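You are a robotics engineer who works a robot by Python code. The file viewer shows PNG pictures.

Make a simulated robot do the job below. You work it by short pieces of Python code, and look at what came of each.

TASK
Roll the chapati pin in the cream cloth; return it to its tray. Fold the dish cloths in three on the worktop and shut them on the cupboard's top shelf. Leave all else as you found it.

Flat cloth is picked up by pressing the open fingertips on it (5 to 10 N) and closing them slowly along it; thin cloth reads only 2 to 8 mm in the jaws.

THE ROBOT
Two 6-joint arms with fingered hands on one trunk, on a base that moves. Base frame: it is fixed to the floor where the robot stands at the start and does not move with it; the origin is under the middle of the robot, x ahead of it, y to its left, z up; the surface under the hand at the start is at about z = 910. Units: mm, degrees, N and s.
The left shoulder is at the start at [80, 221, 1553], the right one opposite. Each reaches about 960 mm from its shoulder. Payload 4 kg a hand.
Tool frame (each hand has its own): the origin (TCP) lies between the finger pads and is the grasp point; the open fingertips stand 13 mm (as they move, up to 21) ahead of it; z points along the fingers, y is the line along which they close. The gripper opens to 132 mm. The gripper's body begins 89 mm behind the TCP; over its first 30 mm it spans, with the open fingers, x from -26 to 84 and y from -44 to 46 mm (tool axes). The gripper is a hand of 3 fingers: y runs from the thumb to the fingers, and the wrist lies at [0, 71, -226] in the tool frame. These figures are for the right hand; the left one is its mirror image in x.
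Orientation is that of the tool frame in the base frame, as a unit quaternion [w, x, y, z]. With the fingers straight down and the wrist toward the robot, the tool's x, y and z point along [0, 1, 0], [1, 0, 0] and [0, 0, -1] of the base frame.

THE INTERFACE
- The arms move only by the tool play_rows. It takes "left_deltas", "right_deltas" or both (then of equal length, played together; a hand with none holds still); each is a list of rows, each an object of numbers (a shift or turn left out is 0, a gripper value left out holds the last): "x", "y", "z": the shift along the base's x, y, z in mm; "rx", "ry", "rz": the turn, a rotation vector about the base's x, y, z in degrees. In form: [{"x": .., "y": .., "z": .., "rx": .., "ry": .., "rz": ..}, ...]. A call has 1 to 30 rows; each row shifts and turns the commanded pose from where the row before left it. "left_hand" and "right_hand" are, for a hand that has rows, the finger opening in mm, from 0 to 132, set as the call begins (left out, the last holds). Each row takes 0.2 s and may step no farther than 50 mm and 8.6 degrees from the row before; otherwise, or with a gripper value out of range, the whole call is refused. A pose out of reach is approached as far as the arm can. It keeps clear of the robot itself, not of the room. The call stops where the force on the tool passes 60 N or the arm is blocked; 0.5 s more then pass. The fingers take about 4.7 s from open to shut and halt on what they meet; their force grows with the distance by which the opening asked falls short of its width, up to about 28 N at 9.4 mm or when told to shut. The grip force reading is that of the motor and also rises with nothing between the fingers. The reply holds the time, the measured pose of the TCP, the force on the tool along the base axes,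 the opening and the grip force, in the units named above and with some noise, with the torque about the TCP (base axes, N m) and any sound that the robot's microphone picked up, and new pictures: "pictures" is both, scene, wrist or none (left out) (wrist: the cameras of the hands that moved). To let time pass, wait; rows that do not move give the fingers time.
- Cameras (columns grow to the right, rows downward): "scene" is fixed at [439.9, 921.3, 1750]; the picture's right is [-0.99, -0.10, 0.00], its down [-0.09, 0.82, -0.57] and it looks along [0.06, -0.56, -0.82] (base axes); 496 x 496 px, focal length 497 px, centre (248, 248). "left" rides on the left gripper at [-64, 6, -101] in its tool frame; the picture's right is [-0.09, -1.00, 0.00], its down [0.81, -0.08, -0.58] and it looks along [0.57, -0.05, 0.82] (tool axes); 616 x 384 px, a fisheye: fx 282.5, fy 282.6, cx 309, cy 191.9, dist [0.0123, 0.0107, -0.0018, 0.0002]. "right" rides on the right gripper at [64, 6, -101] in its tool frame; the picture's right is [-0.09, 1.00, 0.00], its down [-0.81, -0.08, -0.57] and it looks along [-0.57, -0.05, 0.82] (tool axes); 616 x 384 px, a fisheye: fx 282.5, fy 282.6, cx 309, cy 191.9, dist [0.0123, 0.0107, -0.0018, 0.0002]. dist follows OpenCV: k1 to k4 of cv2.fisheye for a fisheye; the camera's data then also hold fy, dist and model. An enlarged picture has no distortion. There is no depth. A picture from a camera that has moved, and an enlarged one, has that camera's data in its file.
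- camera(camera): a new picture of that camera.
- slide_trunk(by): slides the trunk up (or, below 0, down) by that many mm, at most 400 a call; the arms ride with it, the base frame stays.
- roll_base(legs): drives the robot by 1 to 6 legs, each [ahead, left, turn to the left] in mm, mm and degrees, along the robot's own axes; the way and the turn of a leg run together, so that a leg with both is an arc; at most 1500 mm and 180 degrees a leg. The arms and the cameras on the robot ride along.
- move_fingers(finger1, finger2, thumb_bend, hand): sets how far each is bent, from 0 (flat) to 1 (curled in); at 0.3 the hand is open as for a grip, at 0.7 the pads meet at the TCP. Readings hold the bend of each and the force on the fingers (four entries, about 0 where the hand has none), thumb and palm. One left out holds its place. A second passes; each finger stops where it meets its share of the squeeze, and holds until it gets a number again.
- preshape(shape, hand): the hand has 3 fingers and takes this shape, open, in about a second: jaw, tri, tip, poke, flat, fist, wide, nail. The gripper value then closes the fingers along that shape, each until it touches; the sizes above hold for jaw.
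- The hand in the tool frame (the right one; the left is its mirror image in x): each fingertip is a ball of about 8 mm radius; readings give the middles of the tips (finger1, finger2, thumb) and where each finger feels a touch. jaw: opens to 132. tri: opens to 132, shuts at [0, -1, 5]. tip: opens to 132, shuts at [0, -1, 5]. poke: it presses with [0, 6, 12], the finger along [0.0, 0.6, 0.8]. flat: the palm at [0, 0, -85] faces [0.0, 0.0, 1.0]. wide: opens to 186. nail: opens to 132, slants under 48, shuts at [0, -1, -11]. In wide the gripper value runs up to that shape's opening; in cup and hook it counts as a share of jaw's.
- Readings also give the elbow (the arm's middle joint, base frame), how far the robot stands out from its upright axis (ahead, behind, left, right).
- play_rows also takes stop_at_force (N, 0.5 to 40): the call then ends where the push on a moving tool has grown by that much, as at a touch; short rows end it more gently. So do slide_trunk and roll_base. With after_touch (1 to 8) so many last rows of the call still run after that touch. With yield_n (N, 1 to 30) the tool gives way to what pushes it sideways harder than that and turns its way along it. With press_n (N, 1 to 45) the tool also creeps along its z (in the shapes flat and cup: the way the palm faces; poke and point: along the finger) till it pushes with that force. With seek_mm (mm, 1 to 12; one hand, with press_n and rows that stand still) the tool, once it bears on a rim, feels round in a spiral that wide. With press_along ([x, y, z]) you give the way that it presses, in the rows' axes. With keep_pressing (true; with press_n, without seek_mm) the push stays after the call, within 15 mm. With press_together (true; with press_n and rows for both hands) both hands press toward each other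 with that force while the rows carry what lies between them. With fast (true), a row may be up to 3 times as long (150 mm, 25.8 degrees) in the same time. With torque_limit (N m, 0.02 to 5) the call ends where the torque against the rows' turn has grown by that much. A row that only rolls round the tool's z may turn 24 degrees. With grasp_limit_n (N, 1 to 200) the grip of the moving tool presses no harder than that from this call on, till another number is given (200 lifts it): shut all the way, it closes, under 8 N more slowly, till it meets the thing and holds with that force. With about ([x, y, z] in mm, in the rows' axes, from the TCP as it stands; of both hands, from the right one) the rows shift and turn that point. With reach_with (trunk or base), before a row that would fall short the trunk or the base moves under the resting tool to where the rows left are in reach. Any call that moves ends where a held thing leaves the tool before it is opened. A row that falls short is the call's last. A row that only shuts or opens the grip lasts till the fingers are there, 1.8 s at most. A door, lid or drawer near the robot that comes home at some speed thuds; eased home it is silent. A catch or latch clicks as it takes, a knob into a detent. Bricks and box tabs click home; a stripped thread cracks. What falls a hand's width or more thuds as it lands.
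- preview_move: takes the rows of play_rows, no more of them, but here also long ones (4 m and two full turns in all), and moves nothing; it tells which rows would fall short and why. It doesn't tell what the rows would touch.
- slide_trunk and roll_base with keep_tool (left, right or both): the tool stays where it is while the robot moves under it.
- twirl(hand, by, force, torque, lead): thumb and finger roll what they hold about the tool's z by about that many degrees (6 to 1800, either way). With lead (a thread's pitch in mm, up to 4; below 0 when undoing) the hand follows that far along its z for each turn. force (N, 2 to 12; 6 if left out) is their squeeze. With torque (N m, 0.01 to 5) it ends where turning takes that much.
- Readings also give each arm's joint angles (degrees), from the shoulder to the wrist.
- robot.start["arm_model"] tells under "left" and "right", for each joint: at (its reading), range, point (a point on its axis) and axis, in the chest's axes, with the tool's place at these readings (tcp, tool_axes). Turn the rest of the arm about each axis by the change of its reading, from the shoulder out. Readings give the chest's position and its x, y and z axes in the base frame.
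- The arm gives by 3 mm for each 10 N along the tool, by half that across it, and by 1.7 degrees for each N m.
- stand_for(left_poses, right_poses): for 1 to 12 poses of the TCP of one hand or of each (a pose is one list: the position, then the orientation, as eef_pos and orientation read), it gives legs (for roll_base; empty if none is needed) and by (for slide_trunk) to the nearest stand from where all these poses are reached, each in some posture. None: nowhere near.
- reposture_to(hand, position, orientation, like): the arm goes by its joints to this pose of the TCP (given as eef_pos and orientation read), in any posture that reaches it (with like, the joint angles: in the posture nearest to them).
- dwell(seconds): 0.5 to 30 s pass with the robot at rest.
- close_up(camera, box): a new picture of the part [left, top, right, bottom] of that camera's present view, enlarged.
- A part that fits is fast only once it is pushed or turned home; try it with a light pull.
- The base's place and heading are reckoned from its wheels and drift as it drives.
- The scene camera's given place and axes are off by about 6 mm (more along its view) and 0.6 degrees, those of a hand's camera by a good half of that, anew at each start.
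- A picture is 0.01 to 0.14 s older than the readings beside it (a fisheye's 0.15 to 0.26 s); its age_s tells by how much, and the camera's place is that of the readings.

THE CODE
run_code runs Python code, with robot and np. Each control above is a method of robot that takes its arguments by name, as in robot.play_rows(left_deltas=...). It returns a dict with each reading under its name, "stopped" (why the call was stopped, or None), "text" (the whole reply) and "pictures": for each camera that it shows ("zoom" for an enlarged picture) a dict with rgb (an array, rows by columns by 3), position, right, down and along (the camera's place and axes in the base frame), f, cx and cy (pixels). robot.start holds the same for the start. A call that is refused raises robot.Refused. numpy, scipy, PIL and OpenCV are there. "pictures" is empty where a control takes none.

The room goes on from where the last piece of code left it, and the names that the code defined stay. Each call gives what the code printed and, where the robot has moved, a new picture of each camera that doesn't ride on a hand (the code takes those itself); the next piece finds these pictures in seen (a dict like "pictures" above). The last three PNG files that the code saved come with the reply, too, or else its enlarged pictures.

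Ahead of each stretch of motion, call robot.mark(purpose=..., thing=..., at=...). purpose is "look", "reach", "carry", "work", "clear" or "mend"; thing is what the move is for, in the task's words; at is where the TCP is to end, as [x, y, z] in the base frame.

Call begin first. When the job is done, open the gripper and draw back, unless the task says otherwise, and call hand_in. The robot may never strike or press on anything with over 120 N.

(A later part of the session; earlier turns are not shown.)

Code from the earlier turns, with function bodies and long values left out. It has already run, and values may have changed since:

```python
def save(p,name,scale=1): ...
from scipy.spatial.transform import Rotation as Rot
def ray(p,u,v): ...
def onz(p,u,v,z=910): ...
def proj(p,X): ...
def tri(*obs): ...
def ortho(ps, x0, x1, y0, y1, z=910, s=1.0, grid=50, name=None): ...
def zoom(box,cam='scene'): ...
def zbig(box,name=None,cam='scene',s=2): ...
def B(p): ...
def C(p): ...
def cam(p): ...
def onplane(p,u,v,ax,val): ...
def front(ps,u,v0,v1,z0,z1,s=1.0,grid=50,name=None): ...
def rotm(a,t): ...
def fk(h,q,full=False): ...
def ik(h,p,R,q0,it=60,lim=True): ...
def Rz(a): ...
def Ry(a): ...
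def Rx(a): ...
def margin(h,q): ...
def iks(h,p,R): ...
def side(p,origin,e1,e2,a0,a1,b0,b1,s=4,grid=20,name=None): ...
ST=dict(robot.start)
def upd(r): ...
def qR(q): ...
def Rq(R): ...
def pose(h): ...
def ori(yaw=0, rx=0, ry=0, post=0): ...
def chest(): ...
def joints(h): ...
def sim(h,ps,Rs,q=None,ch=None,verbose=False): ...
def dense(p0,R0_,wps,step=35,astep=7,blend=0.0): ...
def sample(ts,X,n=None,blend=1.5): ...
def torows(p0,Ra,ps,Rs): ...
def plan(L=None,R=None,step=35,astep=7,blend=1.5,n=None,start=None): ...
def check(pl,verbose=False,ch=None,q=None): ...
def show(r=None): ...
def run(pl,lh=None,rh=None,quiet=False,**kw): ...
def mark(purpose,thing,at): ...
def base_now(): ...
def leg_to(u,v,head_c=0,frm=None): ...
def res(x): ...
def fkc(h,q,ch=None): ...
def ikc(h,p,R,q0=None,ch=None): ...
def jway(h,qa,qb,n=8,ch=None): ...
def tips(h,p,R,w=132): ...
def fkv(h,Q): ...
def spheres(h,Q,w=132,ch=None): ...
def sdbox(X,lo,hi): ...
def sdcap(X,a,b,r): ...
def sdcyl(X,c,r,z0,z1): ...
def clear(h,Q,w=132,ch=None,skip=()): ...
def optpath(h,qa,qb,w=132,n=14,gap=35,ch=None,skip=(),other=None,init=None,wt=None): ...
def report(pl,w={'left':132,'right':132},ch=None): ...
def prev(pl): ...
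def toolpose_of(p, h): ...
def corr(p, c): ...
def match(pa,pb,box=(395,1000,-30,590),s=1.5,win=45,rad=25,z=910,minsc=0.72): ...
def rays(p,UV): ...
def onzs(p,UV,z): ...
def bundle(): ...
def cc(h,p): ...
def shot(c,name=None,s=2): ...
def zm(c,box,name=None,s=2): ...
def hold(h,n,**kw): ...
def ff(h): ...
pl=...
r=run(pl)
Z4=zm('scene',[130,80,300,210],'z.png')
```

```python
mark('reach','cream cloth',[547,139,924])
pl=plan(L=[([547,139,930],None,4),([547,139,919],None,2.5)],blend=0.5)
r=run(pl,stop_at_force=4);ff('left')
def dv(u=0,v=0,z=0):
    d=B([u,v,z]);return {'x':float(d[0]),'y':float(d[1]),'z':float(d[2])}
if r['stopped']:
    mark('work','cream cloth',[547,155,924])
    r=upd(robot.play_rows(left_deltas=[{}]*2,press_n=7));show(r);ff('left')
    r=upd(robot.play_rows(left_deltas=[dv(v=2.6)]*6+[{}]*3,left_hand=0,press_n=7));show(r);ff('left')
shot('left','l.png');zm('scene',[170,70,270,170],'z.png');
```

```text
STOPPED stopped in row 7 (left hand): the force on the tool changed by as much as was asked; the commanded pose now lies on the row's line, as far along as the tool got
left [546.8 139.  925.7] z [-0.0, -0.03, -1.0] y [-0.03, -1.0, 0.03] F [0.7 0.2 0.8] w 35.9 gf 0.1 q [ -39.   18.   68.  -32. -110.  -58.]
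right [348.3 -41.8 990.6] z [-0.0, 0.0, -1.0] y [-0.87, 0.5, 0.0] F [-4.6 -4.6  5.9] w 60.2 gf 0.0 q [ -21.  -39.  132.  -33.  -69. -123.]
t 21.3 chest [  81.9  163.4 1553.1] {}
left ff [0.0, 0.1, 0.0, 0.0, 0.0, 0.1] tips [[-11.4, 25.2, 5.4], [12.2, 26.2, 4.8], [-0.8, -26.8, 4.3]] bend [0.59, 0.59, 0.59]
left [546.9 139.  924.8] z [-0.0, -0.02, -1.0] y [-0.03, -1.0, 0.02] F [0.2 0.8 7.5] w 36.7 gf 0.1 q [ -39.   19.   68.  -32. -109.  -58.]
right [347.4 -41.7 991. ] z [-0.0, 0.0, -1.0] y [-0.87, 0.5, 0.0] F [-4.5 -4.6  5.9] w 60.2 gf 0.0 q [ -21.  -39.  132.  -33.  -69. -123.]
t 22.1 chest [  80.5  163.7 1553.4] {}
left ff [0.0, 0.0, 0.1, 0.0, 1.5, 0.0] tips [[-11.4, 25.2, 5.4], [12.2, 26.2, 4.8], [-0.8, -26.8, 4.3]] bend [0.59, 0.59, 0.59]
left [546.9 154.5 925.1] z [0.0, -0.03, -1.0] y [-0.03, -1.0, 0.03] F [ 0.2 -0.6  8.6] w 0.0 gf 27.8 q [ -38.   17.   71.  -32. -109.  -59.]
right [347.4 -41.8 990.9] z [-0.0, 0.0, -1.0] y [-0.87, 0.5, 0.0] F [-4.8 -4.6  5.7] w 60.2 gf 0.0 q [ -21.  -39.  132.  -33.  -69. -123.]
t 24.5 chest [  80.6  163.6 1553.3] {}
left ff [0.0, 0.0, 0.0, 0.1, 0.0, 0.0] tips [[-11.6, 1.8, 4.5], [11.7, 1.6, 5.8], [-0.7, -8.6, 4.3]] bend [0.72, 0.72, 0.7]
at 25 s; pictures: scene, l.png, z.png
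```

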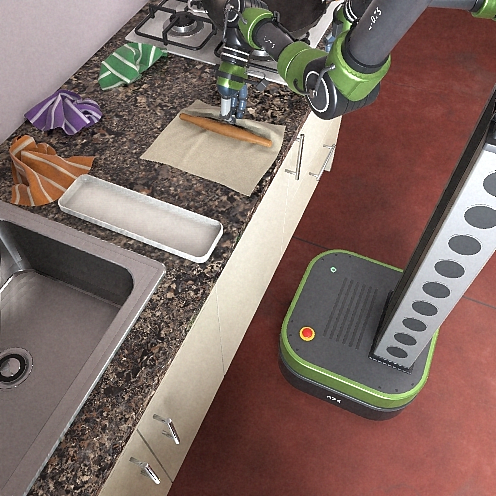

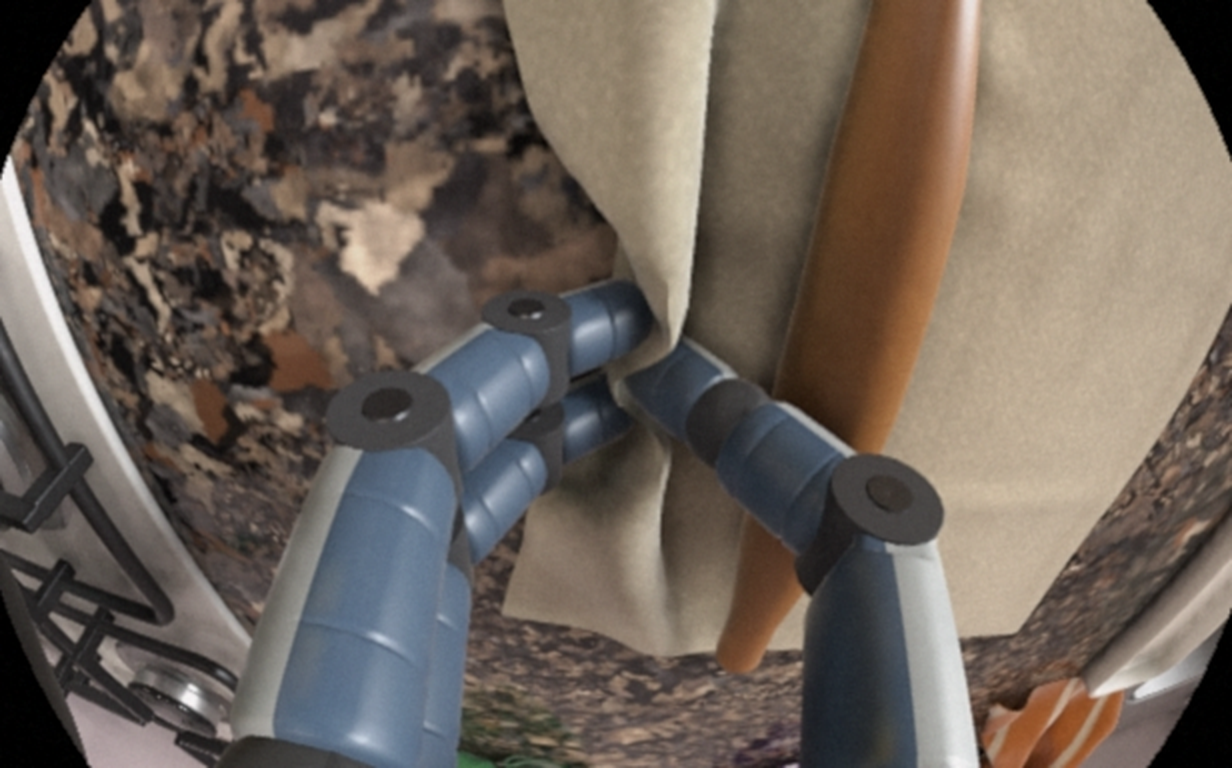

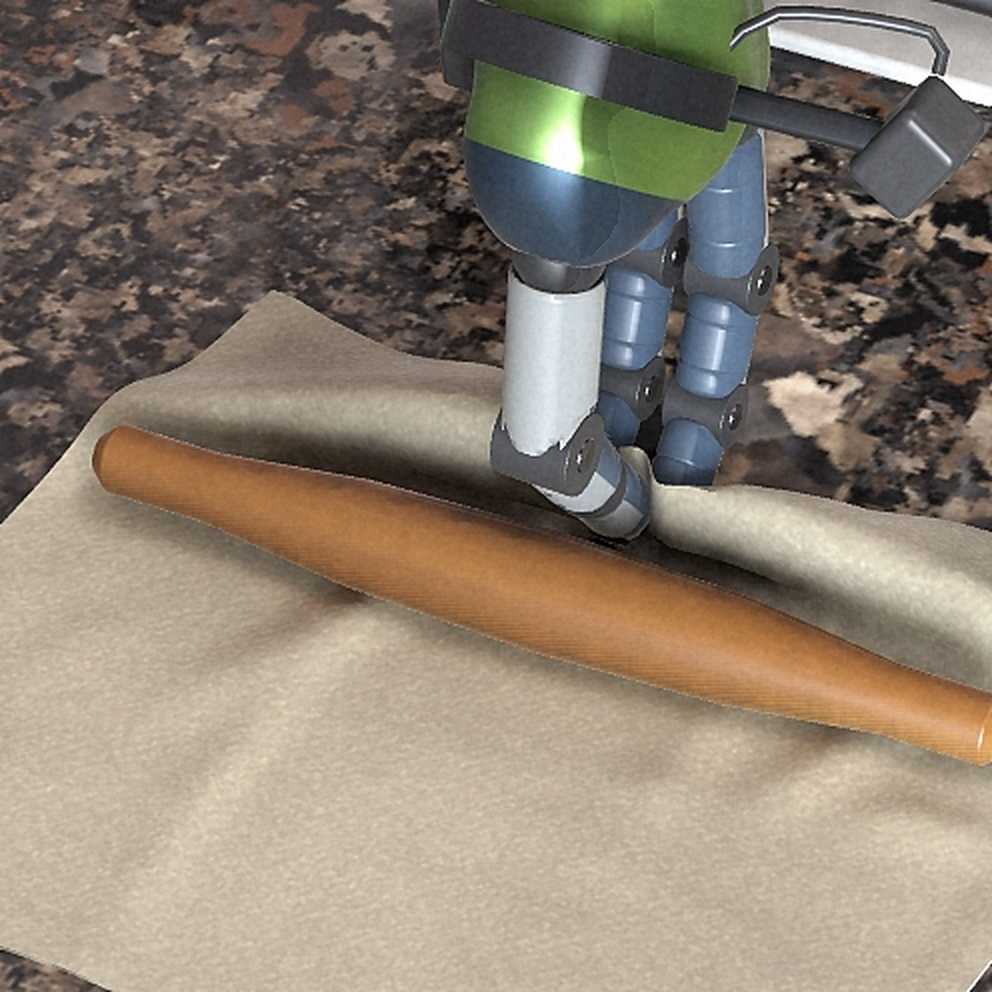

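```python
mark('work','cream cloth',[547,195,964])
pl=plan(L=[([547,155,938],ori(-91,rx=-5),6),([547,167,955],ori(-90,rx=-15),7),([547,183,963],ori(-90,rx=-27),7),([547,196,964],ori(-90,rx=-38),7)],astep=5);check(pl)
r=run(pl);ff('left')
shot('left','l.png');zm('scene',[150,60,300,210],'z.png');zm('right',[170,250,430,384],'r.png');
```

```text
left rows 12 maxerr 0.1 margin [ 70.  69.  54. 132.   6.  97.] qend [-15.   3.  93.  -2. -97. -75.] dq 4 minelbow z 1182 minwrist z 1155
left [546.1 197.1 960.3] z [-0.0, -0.62, -0.79] y [0.0, -0.79, 0.62] F [-0.9 -1.9 -1.6] w 0.0 gf 27.9 q [-16.   3.  94.  -2. -97. -75.]
right [347.9 -41.2 991. ] z [-0.0, 0.0, -1.0] y [-0.87, 0.5, 0.0] F [-4.3 -4.2  5.6] w 60.2 gf 0.1 q [ -21.  -39.  132.  -33.  -69. -123.]
t 27.4 chest [  81.2  164.6 1553.2] {}
left ff [0.1, 0.0, 0.0, 0.0, 0.1, 0.0] tips [[-12.4, 0.8, 5.8], [12.3, 1.5, 5.0], [-0.5, -7.7, 3.6]] bend [0.72, 0.72, 0.7]
at 28 s; pictures: scene, l.png, z.png, r.png
```

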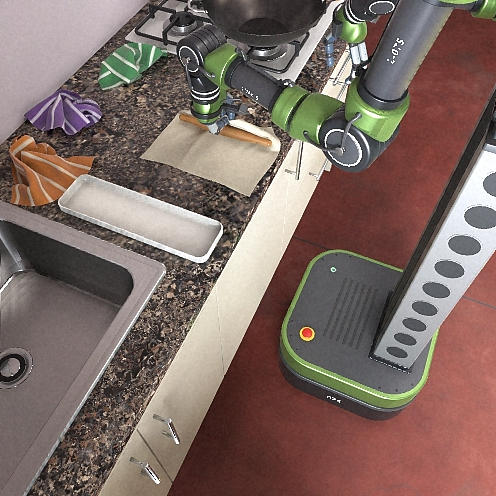

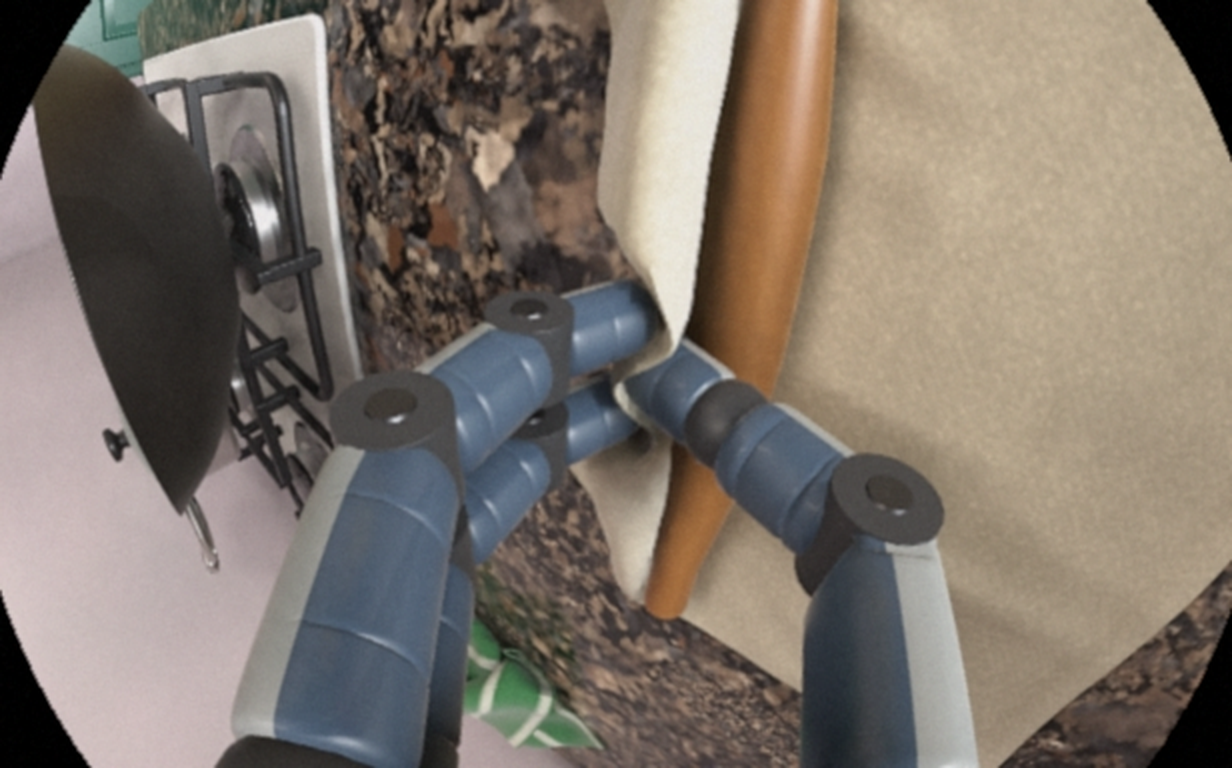

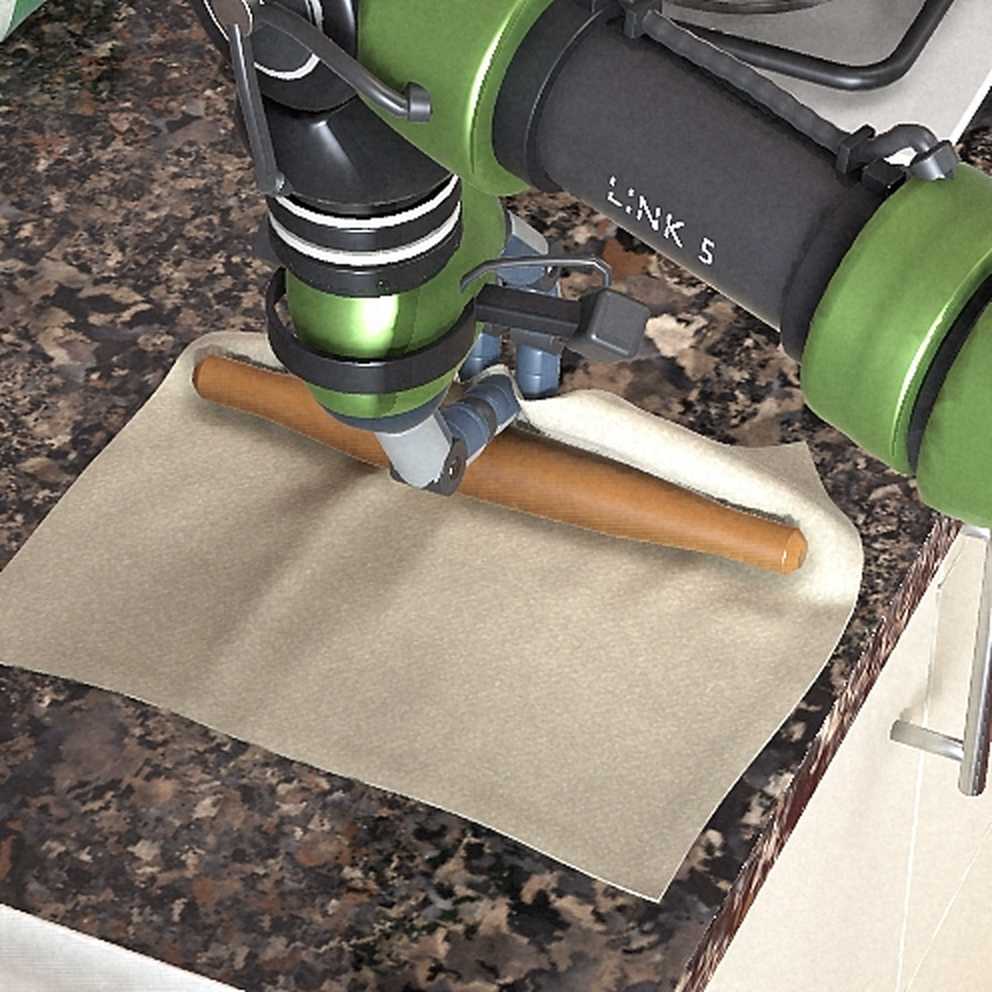

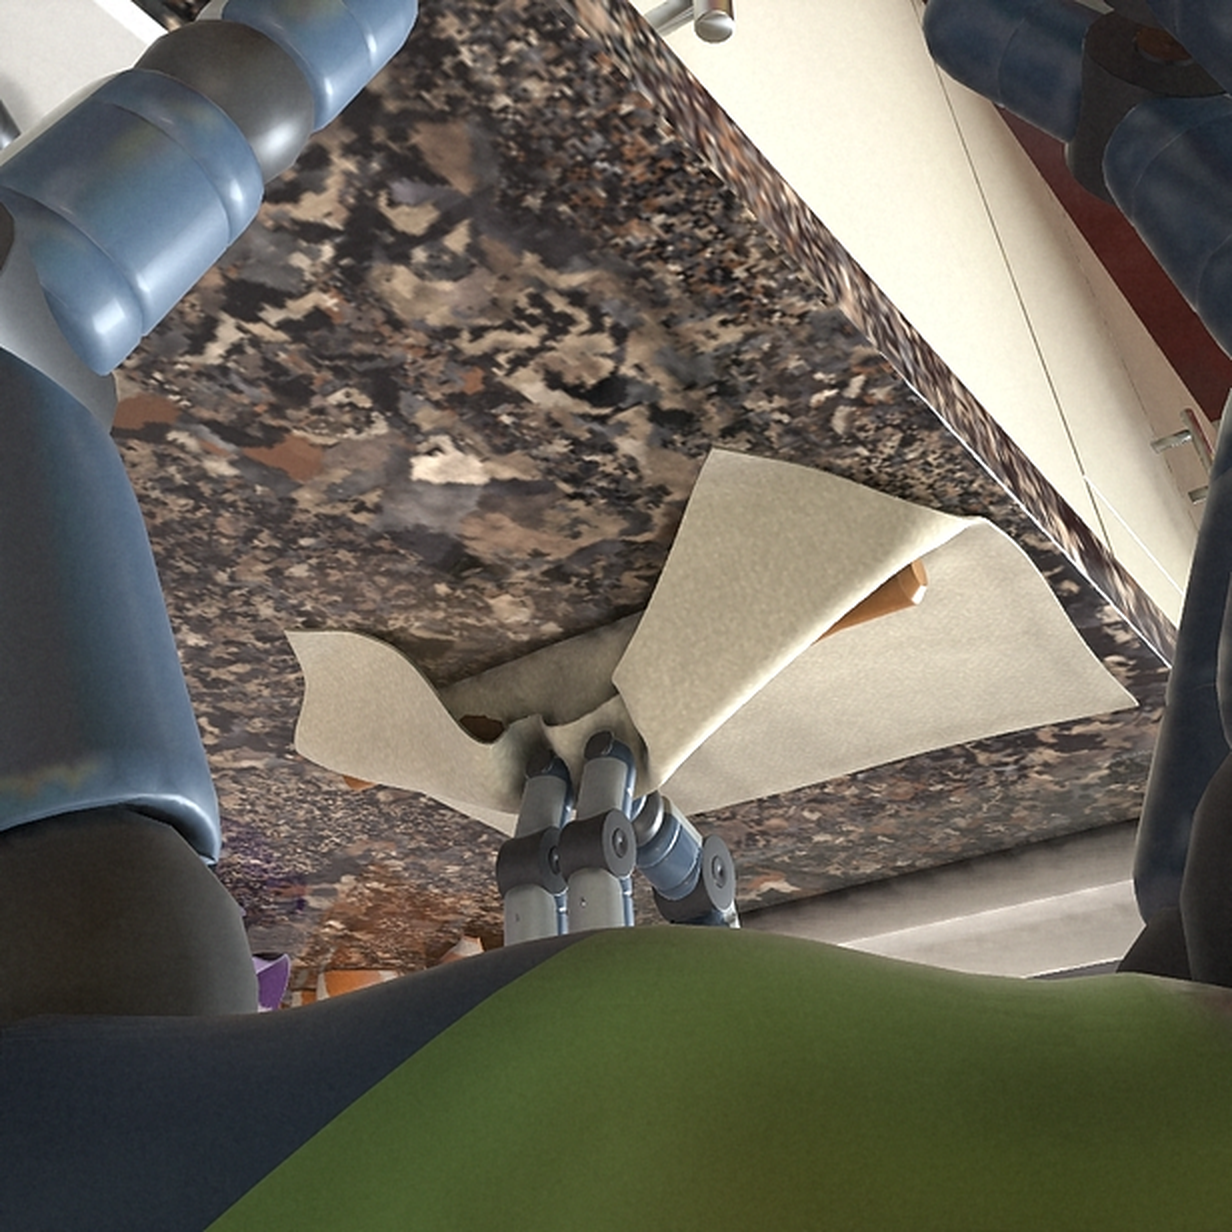

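```python
mark('work','cream cloth',[547,243,961])
pl=plan(L=[([547,220,965],ori(-90,rx=-45),6),([547,243,962],ori(-90,rx=-52),6)],astep=5);check(pl)
r=run(pl);ff('left')
shot('left','l.png');zm('scene',[150,60,300,210],'z.png');zm('right',[240,290,410,384],'r.png',1.5);
```

```text
left rows 10 maxerr 0.2 margin [ 92.  67.  54. 152.  18.  83.] qend [ -1.   1.  91.  12. -92. -89.] dq 2 minelbow z 1180 minwrist z 1157
left [547.1 243.  962.3] z [0.0, -0.79, -0.62] y [-0.01, -0.62, 0.79] F [-1.1 -3.2 -1.5] w 0.0 gf 27.9 q [ -2.   1.  92.  12. -92. -88.]
right [347.8 -41.  991. ] z [-0.0, 0.0, -1.0] y [-0.87, 0.5, 0.0] F [-4.4 -4.4  6. ] w 60.2 gf 0.1 q [ -21.  -39.  132.  -33.  -69. -123.]
t 29.9 chest [  81.2  164.7 1553.2] {}
left ff [0.1, 0.1, 0.0, 0.0, 0.0, 0.0] tips [[-12.4, 0.8, 5.8], [12.4, 0.8, 4.8], [-0.5, -7.7, 3.6]] bend [0.72, 0.72, 0.7]
at 30 s; pictures: scene, l.png, z.png, r.png
```

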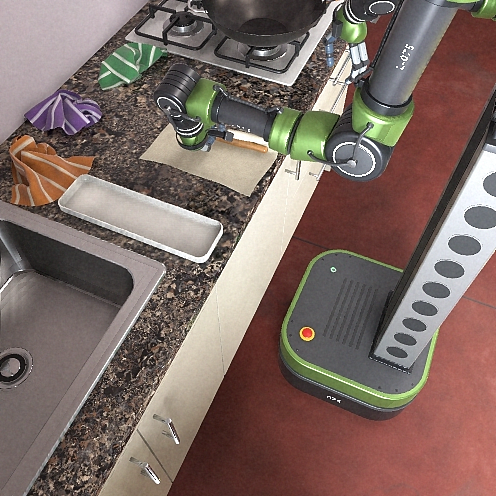

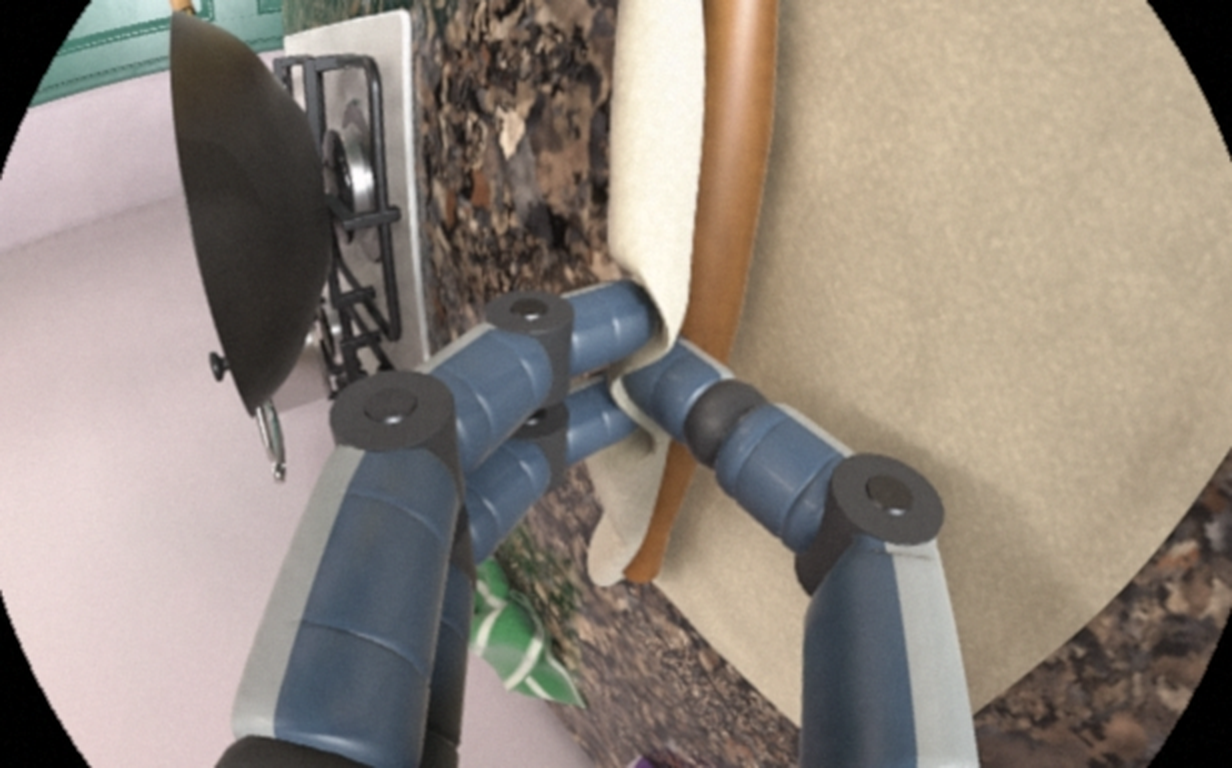

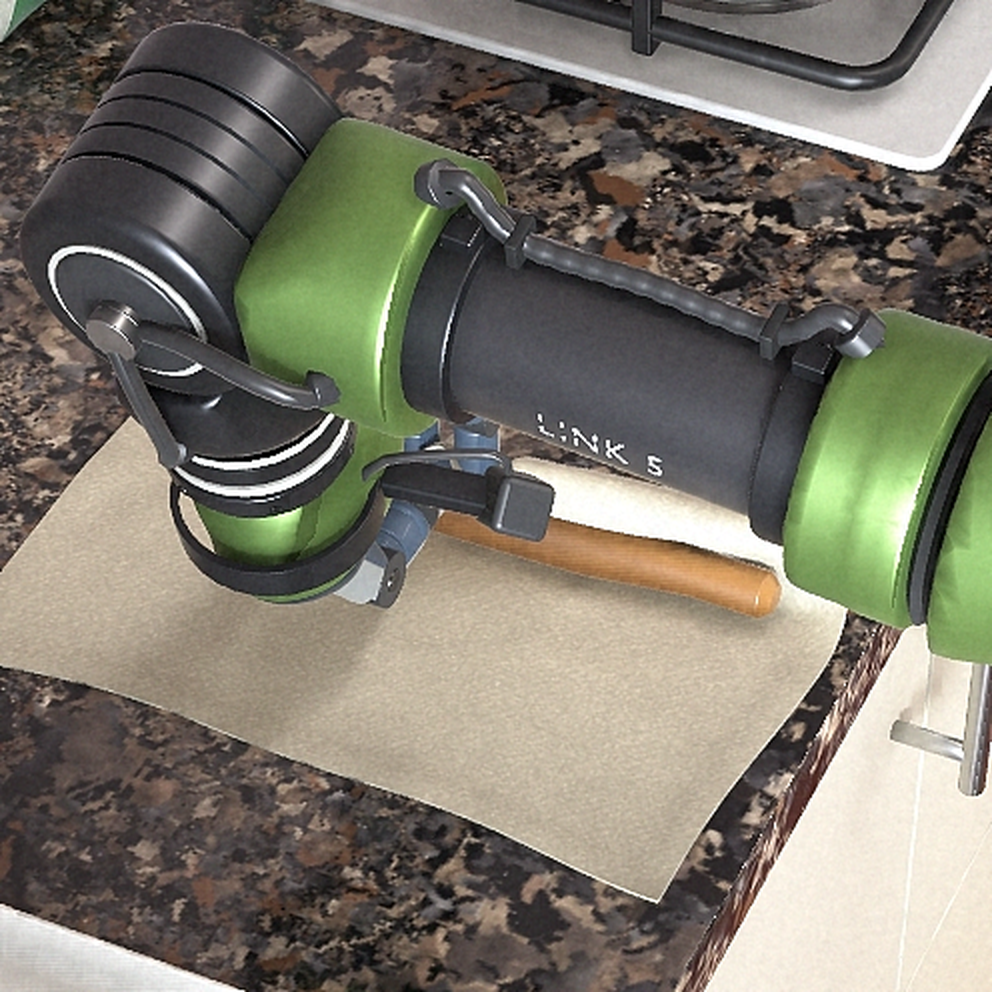

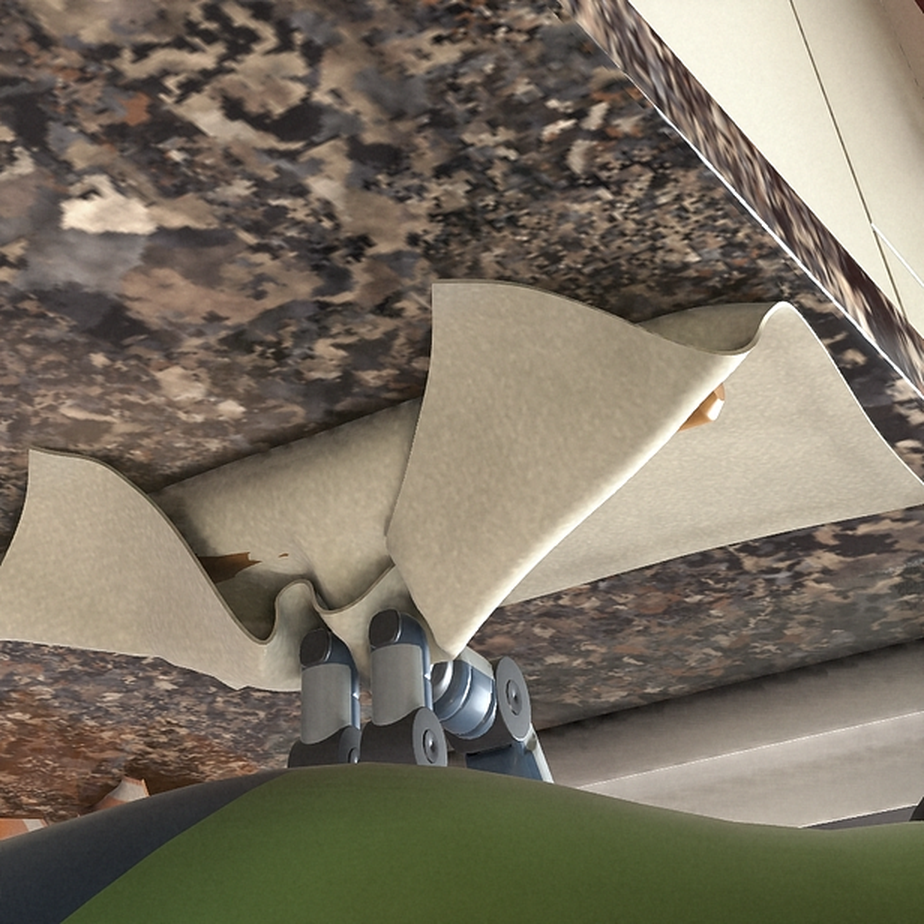

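```python
mark('clear','cream cloth',[547,275,985])
pl=plan(L=[([547,250,961],None,3)],blend=1);r=run(pl,lh=36,quiet=True)
r=hold('left',3,left_hand=36);show(r)
shot('left','l.png');zm('right',[240,290,410,384],'r.png',1.5);
```

```text
left [547.  249.8 960.8] z [0.0, -0.79, -0.62] y [-0.01, -0.62, 0.79] F [-1.3 -2.9 -1. ] w 36.6 gf 0.1 q [ -0.   1.  92.  12. -92. -89.]
right [347.8 -41.1 991. ] z [-0.0, 0.0, -1.0] y [-0.87, 0.5, 0.0] F [-4.5 -4.8  5.8] w 60.2 gf 0.0 q [ -21.  -39.  132.  -33.  -69. -123.]
t 32.2 chest [  81.2  164.6 1553.2] {}
at 32 s; pictures: scene, l.png, r.png
```

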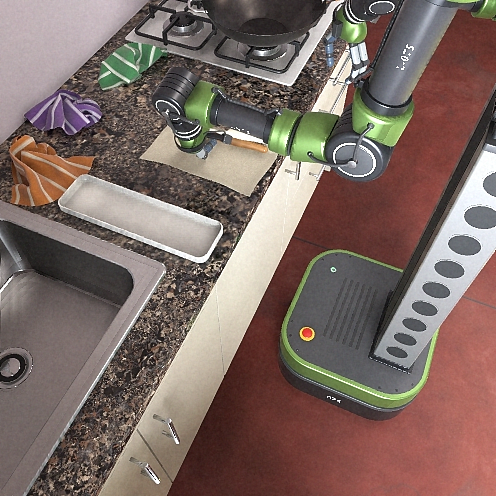

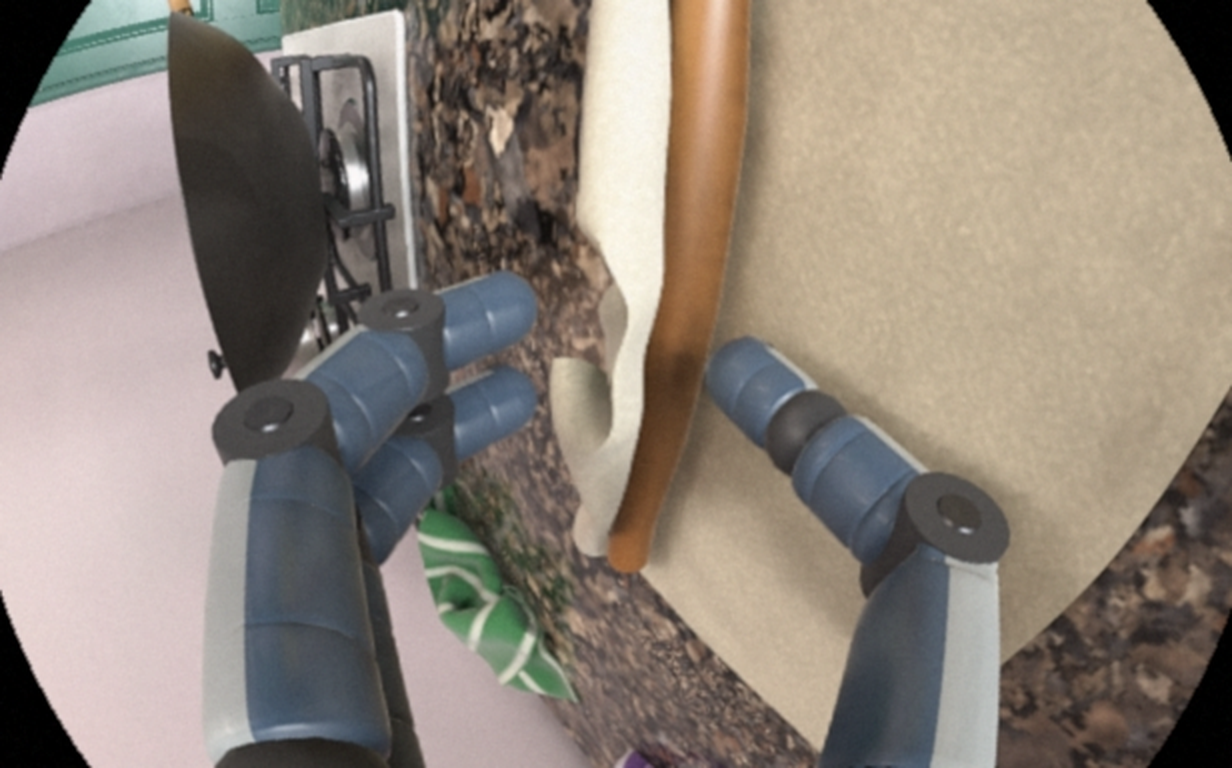

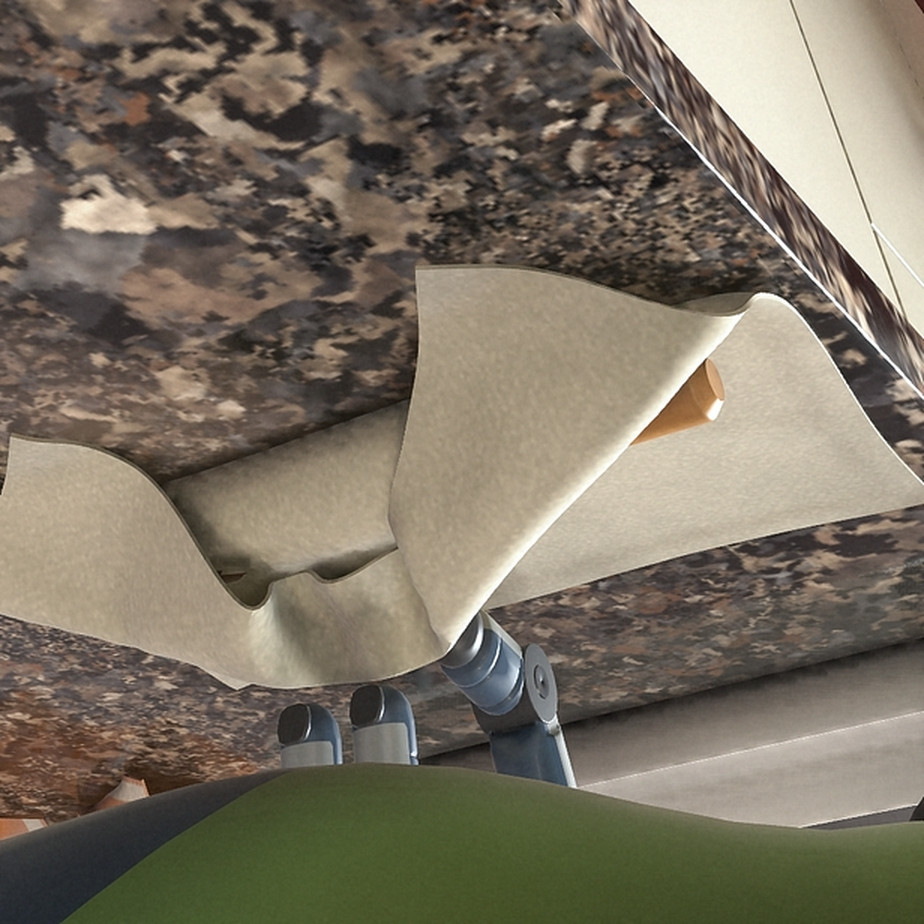

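```python
mark('mend','cream cloth',[625,175,1000])
pl=plan(L=[([549,272,992],ori(-90,rx=-45),18),([590,225,1012],ori(-93,rx=-22,ry=-3),30),([625,175,1000],ori(-97,rx=-2,ry=-4),30)],astep=7);check(pl);report(pl,{'left':36,'right':60});prev(pl)
r=run(pl)
L5=shot('left','l.png');Z5=zm('scene',[160,70,300,210],'z.png');R5=zm('right',[220,280,410,384],'r.png',1.6);
```

```text
left rows 10 maxerr 0.1 margin [ 75.  67.  48. 126.   7.  83.] qend [ -32.   22.   75.  -38. -108.  -73.] dq 7 minelbow z 1180 minwrist z 1163
left {'counter': 24, 'wall': 345, 'wok': 104, 'wokh': 311, 'wokl': 188, 'hob': 177, 'tray': 112}
arm-arm 143 (np.int64(9), np.int64(11), np.int64(8))
every row is in reach
left [626.2 174.5 999.4] z [0.07, -0.04, -1.0] y [-0.12, -0.99, 0.03] F [-0.4 -0.  -0.6] w 36.7 gf 0.1 q [ -32.   22.   76.  -38. -108.  -73.]
right [348.  -41.8 990.8] z [-0.0, 0.0, -1.0] y [-0.87, 0.5, 0.0] F [-4.5 -4.7  5.8] w 60.2 gf 0.1 q [ -21.  -39.  132.  -33.  -69. -123.]
t 35.4 chest [  81.8  163.6 1553.2] {}
at 35 s; pictures: scene, l.png, z.png, r.png
```

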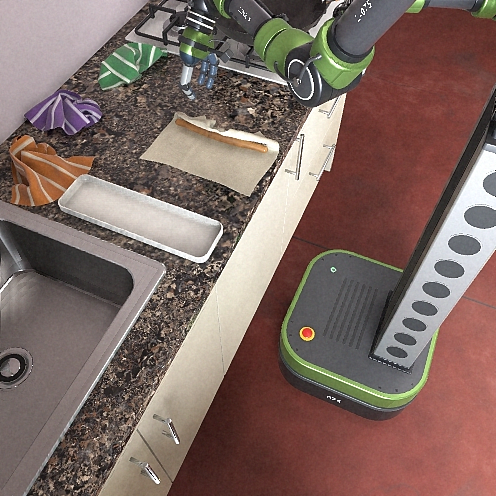

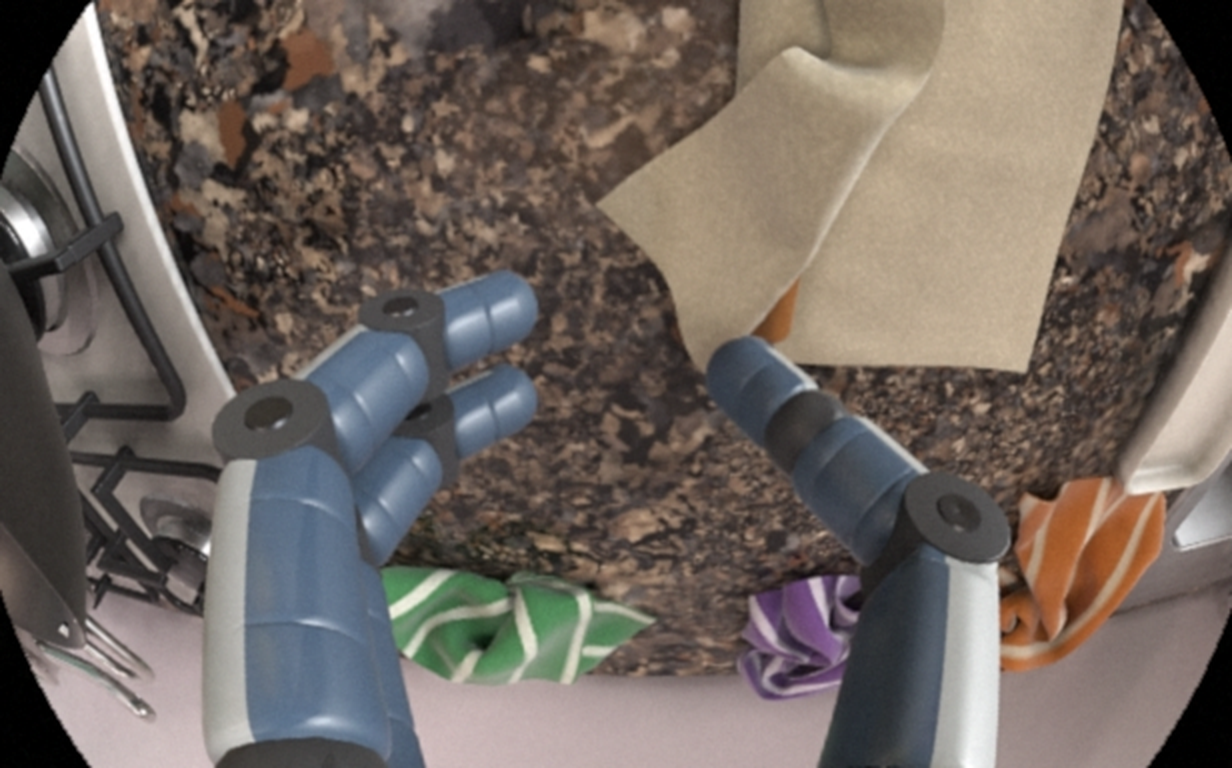

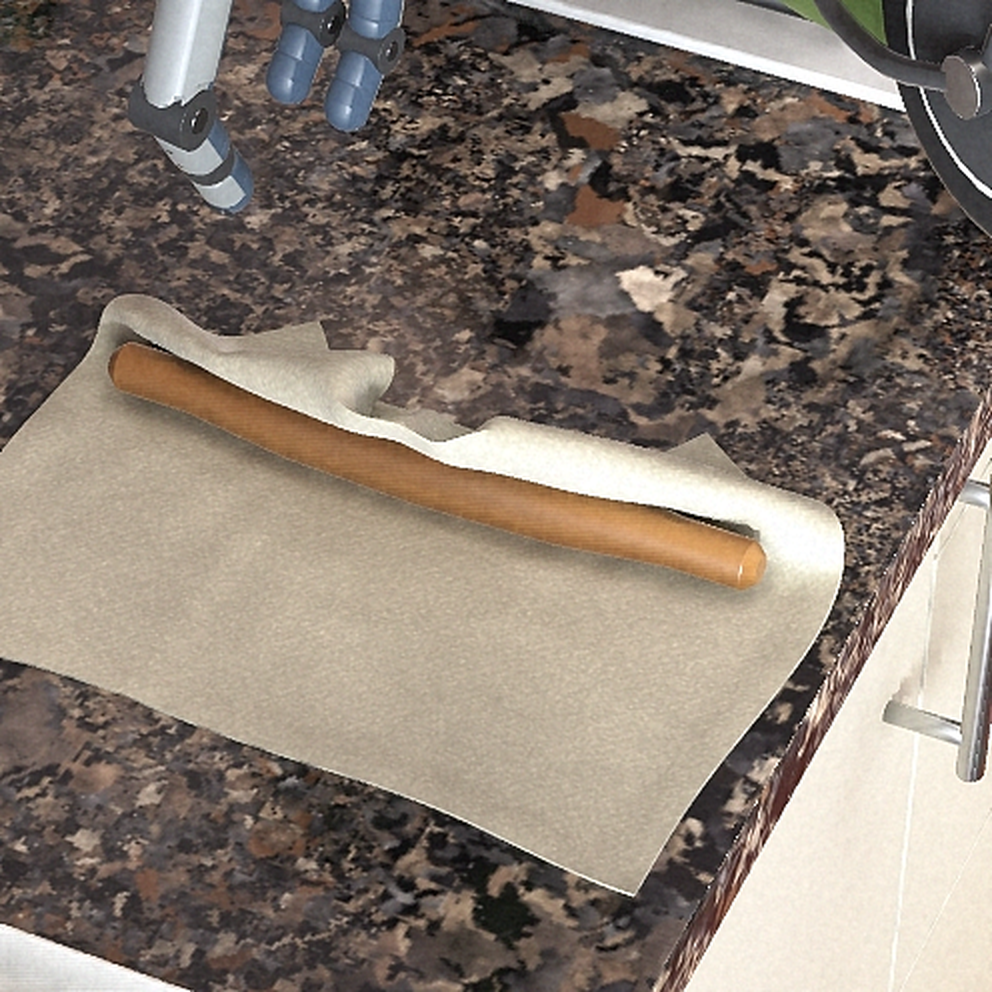

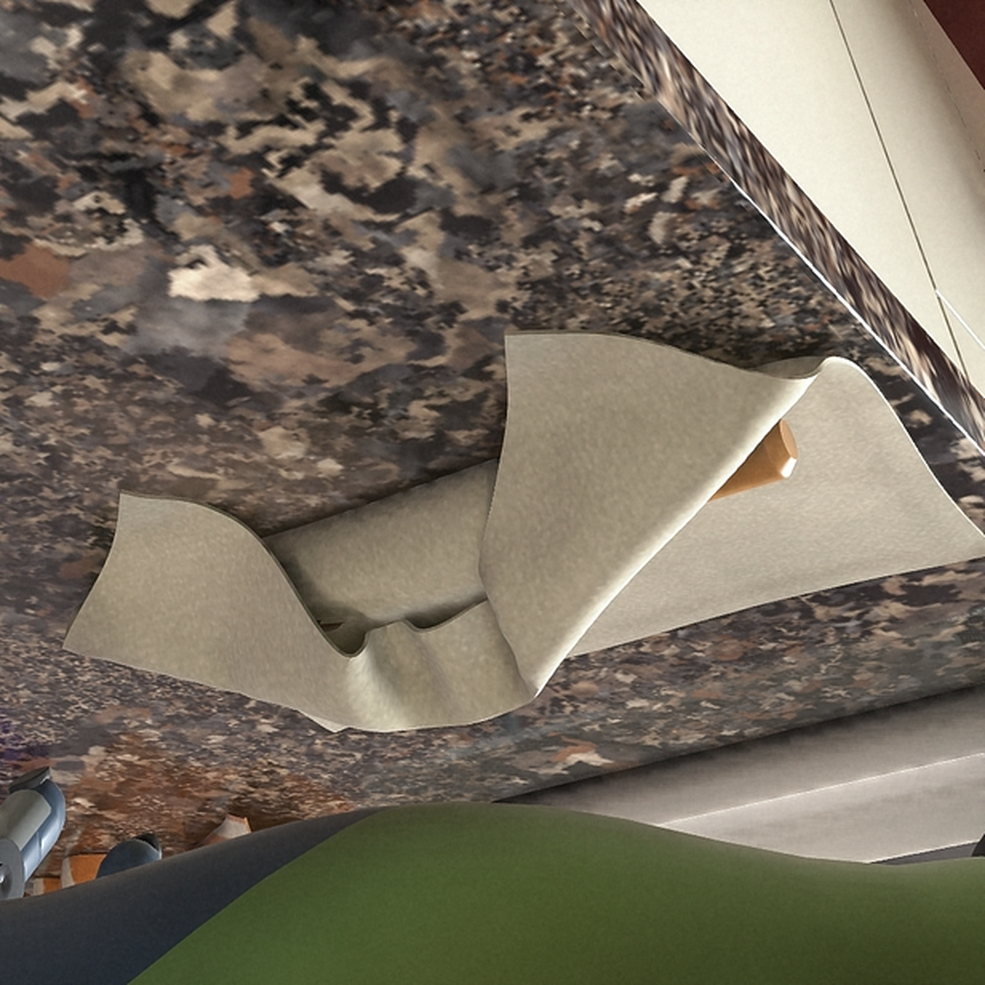

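```python
def px(a,b,s): return ((a+.5)/s-.5,(b+.5)/s-.5)
def T(*o): 
    X,e=tri(*[(p,)+px(a,b,s) for p,a,b,s in o]);return X,e
print('far corner',T((L5,596,205,2),(Z5,318,321,2),(R5,121,493,1.6)))
print('far arch top',T((L5,795,46,2),(Z5,390,356,2),(R5,352,655,1.6)))
print('near corner',T((Z5,706,434,2),(R5,506,333,1.6)))
print('near kink',T((Z5,500,418,2),(R5,481,570,1.6)))
print('pin near end',T((Z5,752,566,2),(R5,787,448,1.6)))
print('pin far end',onz(Z5,*px(117,367,2),928))
def curve(pa,A,sa,pb,Bp,sb):
    # for points of A find the best match on polyline B
    Bp=np.array(Bp,float);tt=np.linspace(0,len(Bp)-1,400);Bd=np.stack([np.interp(tt,np.arange(len(Bp)),Bp[:,i]) for i in(0,1)],-1)
    for a in A:
        rs=[tri((pa,)+px(*a,sa),(pb,)+px(*b,sb)) for b in Bd[::4]]
        k=np.argmin([r[1].sum() for r in rs]);print(a,rs[k],Bd[::4][k])
curve(L5,[(630,178),(660,155),(700,128),(735,98),(765,68)],2,R5,[(121,493),(200,503),(245,525),(280,565),(305,610),(330,642),(352,655)],1.6)
ortho([L5],540,720,120,380,z=925,s=4,grid=20,name='o.png');
```

```text
far corner (array([619.9, 163.1, 914.3]), array([0.7, 0.8, 0.6]))
far arch top (array([563.9, 213.4, 956.3]), array([2.2, 1.3, 2. ]))
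near corner (array([473.4, 158.8, 913.9]), array([0.5, 0.5]))
near kink (array([522.5, 213.4, 944.1]), array([2.6, 2.6]))
pin near end (array([428.1, 226.6, 930.1]), array([0., 0.]))
pin far end [662.5 226.2 928. ]
(630, 178) (array([610.7, 175.5, 914.2]), array([0.3, 0.3])) [173.3 499.6]
(660, 155) (array([602.7, 185.1, 915.5]), array([0.1, 0.1])) [211.8 508.8]
(700, 128) (array([591.9, 196.8, 923.4]), array([0.1, 0.1])) [259.2 541.2]
(735, 98) (array([579.4, 204.3, 940.2]), array([0., 0.])) [299.7 600.5]
(765, 68) (array([569.3, 209.5, 952. ]), array([0., 0.])) [333.8 644.2]
at 35 s; pictures: o.png
```

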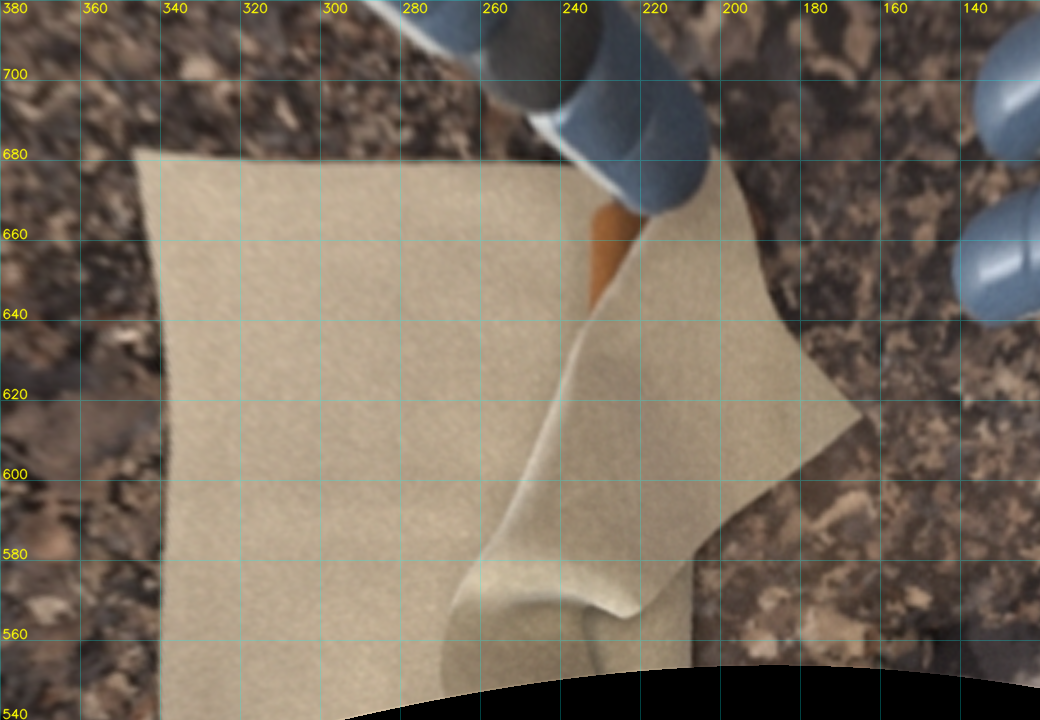

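```python
def lean(R,ang,axis_deg=0):
    a=np.array([np.cos(np.radians(axis_deg)),np.sin(np.radians(axis_deg)),0])
    return Rot.from_rotvec(-np.radians(ang)*a).as_matrix()@R
for name,p0,p1,ax in(('far',[620,190,925],[660,275,940],-20),('near',[472,187,925],[435,275,940],15)):
  for yaw in(-150,-165,-180):
    R=ori(yaw);q,e=ikc('left',p0,R,[-30,15,75,20,-60,-150]);
    print(name,yaw,np.round(q),round(e,1))
    ps=[np.array(p0)+(np.array(p1)-np.array(p0))*t+[0,0,45*np.sin(np.pi*t)] for t in np.linspace(0,1,9)]
    Rs=[lean(R,75*t,ax) for t in np.linspace(0,1,9)]
    s=sim('left',ps,Rs,q=q);print('   ',np.round(s['q'][[2,4,6,8]]).tolist(),np.round(s['err']),{k:int(v.min()) for k,v in clear('left',s['q'][1:],0).items() if k in('counter','tray','wok')})
```

```text
far -150 [ -30.   13.   76.  -36.  -70. -113.] 0.0
    [[-18.0, 12.0, 84.0, -12.0, -71.0, -127.0], [-6.0, 15.0, 80.0, 11.0, -72.0, -137.0], [4.0, 21.0, 62.0, 32.0, -71.0, -149.0], [10.0, 46.0, 2.0, 56.0, -60.0, -172.0]] [ 0.  0.  0.  0.  0.  0.  0.  0. 21.] {'counter': 16, 'wok': 149, 'tray': 39}
far -165 [ -28.   11.   79.  -30.  -61. -129.] 0.0
    [[-16.0, 10.0, 86.0, -4.0, -63.0, -143.0], [-4.0, 13.0, 80.0, 20.0, -66.0, -154.0], [5.0, 20.0, 61.0, 42.0, -67.0, -166.0], [11.0, 45.0, 2.0, 68.0, -61.0, -172.0]] [ 0.  0.  0.  0.  0.  0.  0. 16. 53.] {'counter': 19, 'wok': 161, 'tray': 35}
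far -180 [ -26.    9.   81.  -20.  -55. -147.] 0.2
    [[-14.0, 9.0, 86.0, 7.0, -58.0, -162.0], [-2.0, 12.0, 80.0, 32.0, -63.0, -172.0], [6.0, 21.0, 58.0, 54.0, -65.0, -172.0], [13.0, 36.0, 27.0, 74.0, -68.0, -171.0]] [  0.   0.   0.   0.   1.  23.  50. 105. 206.] {'counter': 18, 'wok': 161, 'tray': 57}
near -150 [ -43.   -6.   98.  -38.  -80. -105.] 0.1
    [[-32.0, -18.0, 113.0, -25.0, -65.0, -107.0], [-15.0, -27.0, 118.0, -1.0, -46.0, -122.0], [7.0, -30.0, 109.0, 47.0, -39.0, -164.0], [28.0, -23.0, 88.0, 81.0, -56.0, -172.0]] [ 0.  0.  0.  0.  0.  0.  0. 43. 89.] {'counter': -6, 'wok': 180, 'tray': 26}
near -165 [ -41.   -8.  100.  -34.  -70. -118.] 0.0
    [[-29.0, -20.0, 114.0, -19.0, -54.0, -123.0], [-11.0, -28.0, 116.0, 13.0, -37.0, -147.0], [12.0, -29.0, 106.0, 66.0, -41.0, -172.0], [32.0, -19.0, 80.0, 91.0, -64.0, -172.0]] [  0.   0.   0.   0.   0.   0.  83. 136. 169.] {'counter': -5, 'wok': 180, 'tray': 7}
near -180 [ -39.  -10.  102.  -27.  -61. -135.] 0.0
    [[-26.0, -22.0, 114.0, -8.0, -45.0, -144.0], [-7.0, -29.0, 115.0, 36.0, -34.0, -172.0], [19.0, -25.0, 101.0, 79.0, -52.0, -172.0], [35.0, -12.0, 69.0, 98.0, -74.0, -172.0]] [  0.   0.   0.   0.  28. 119. 175. 210. 240.] {'counter': -4, 'wok': 180, 'tray': -16}
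at 35 s; pictures: none, as the robot has not moved
```

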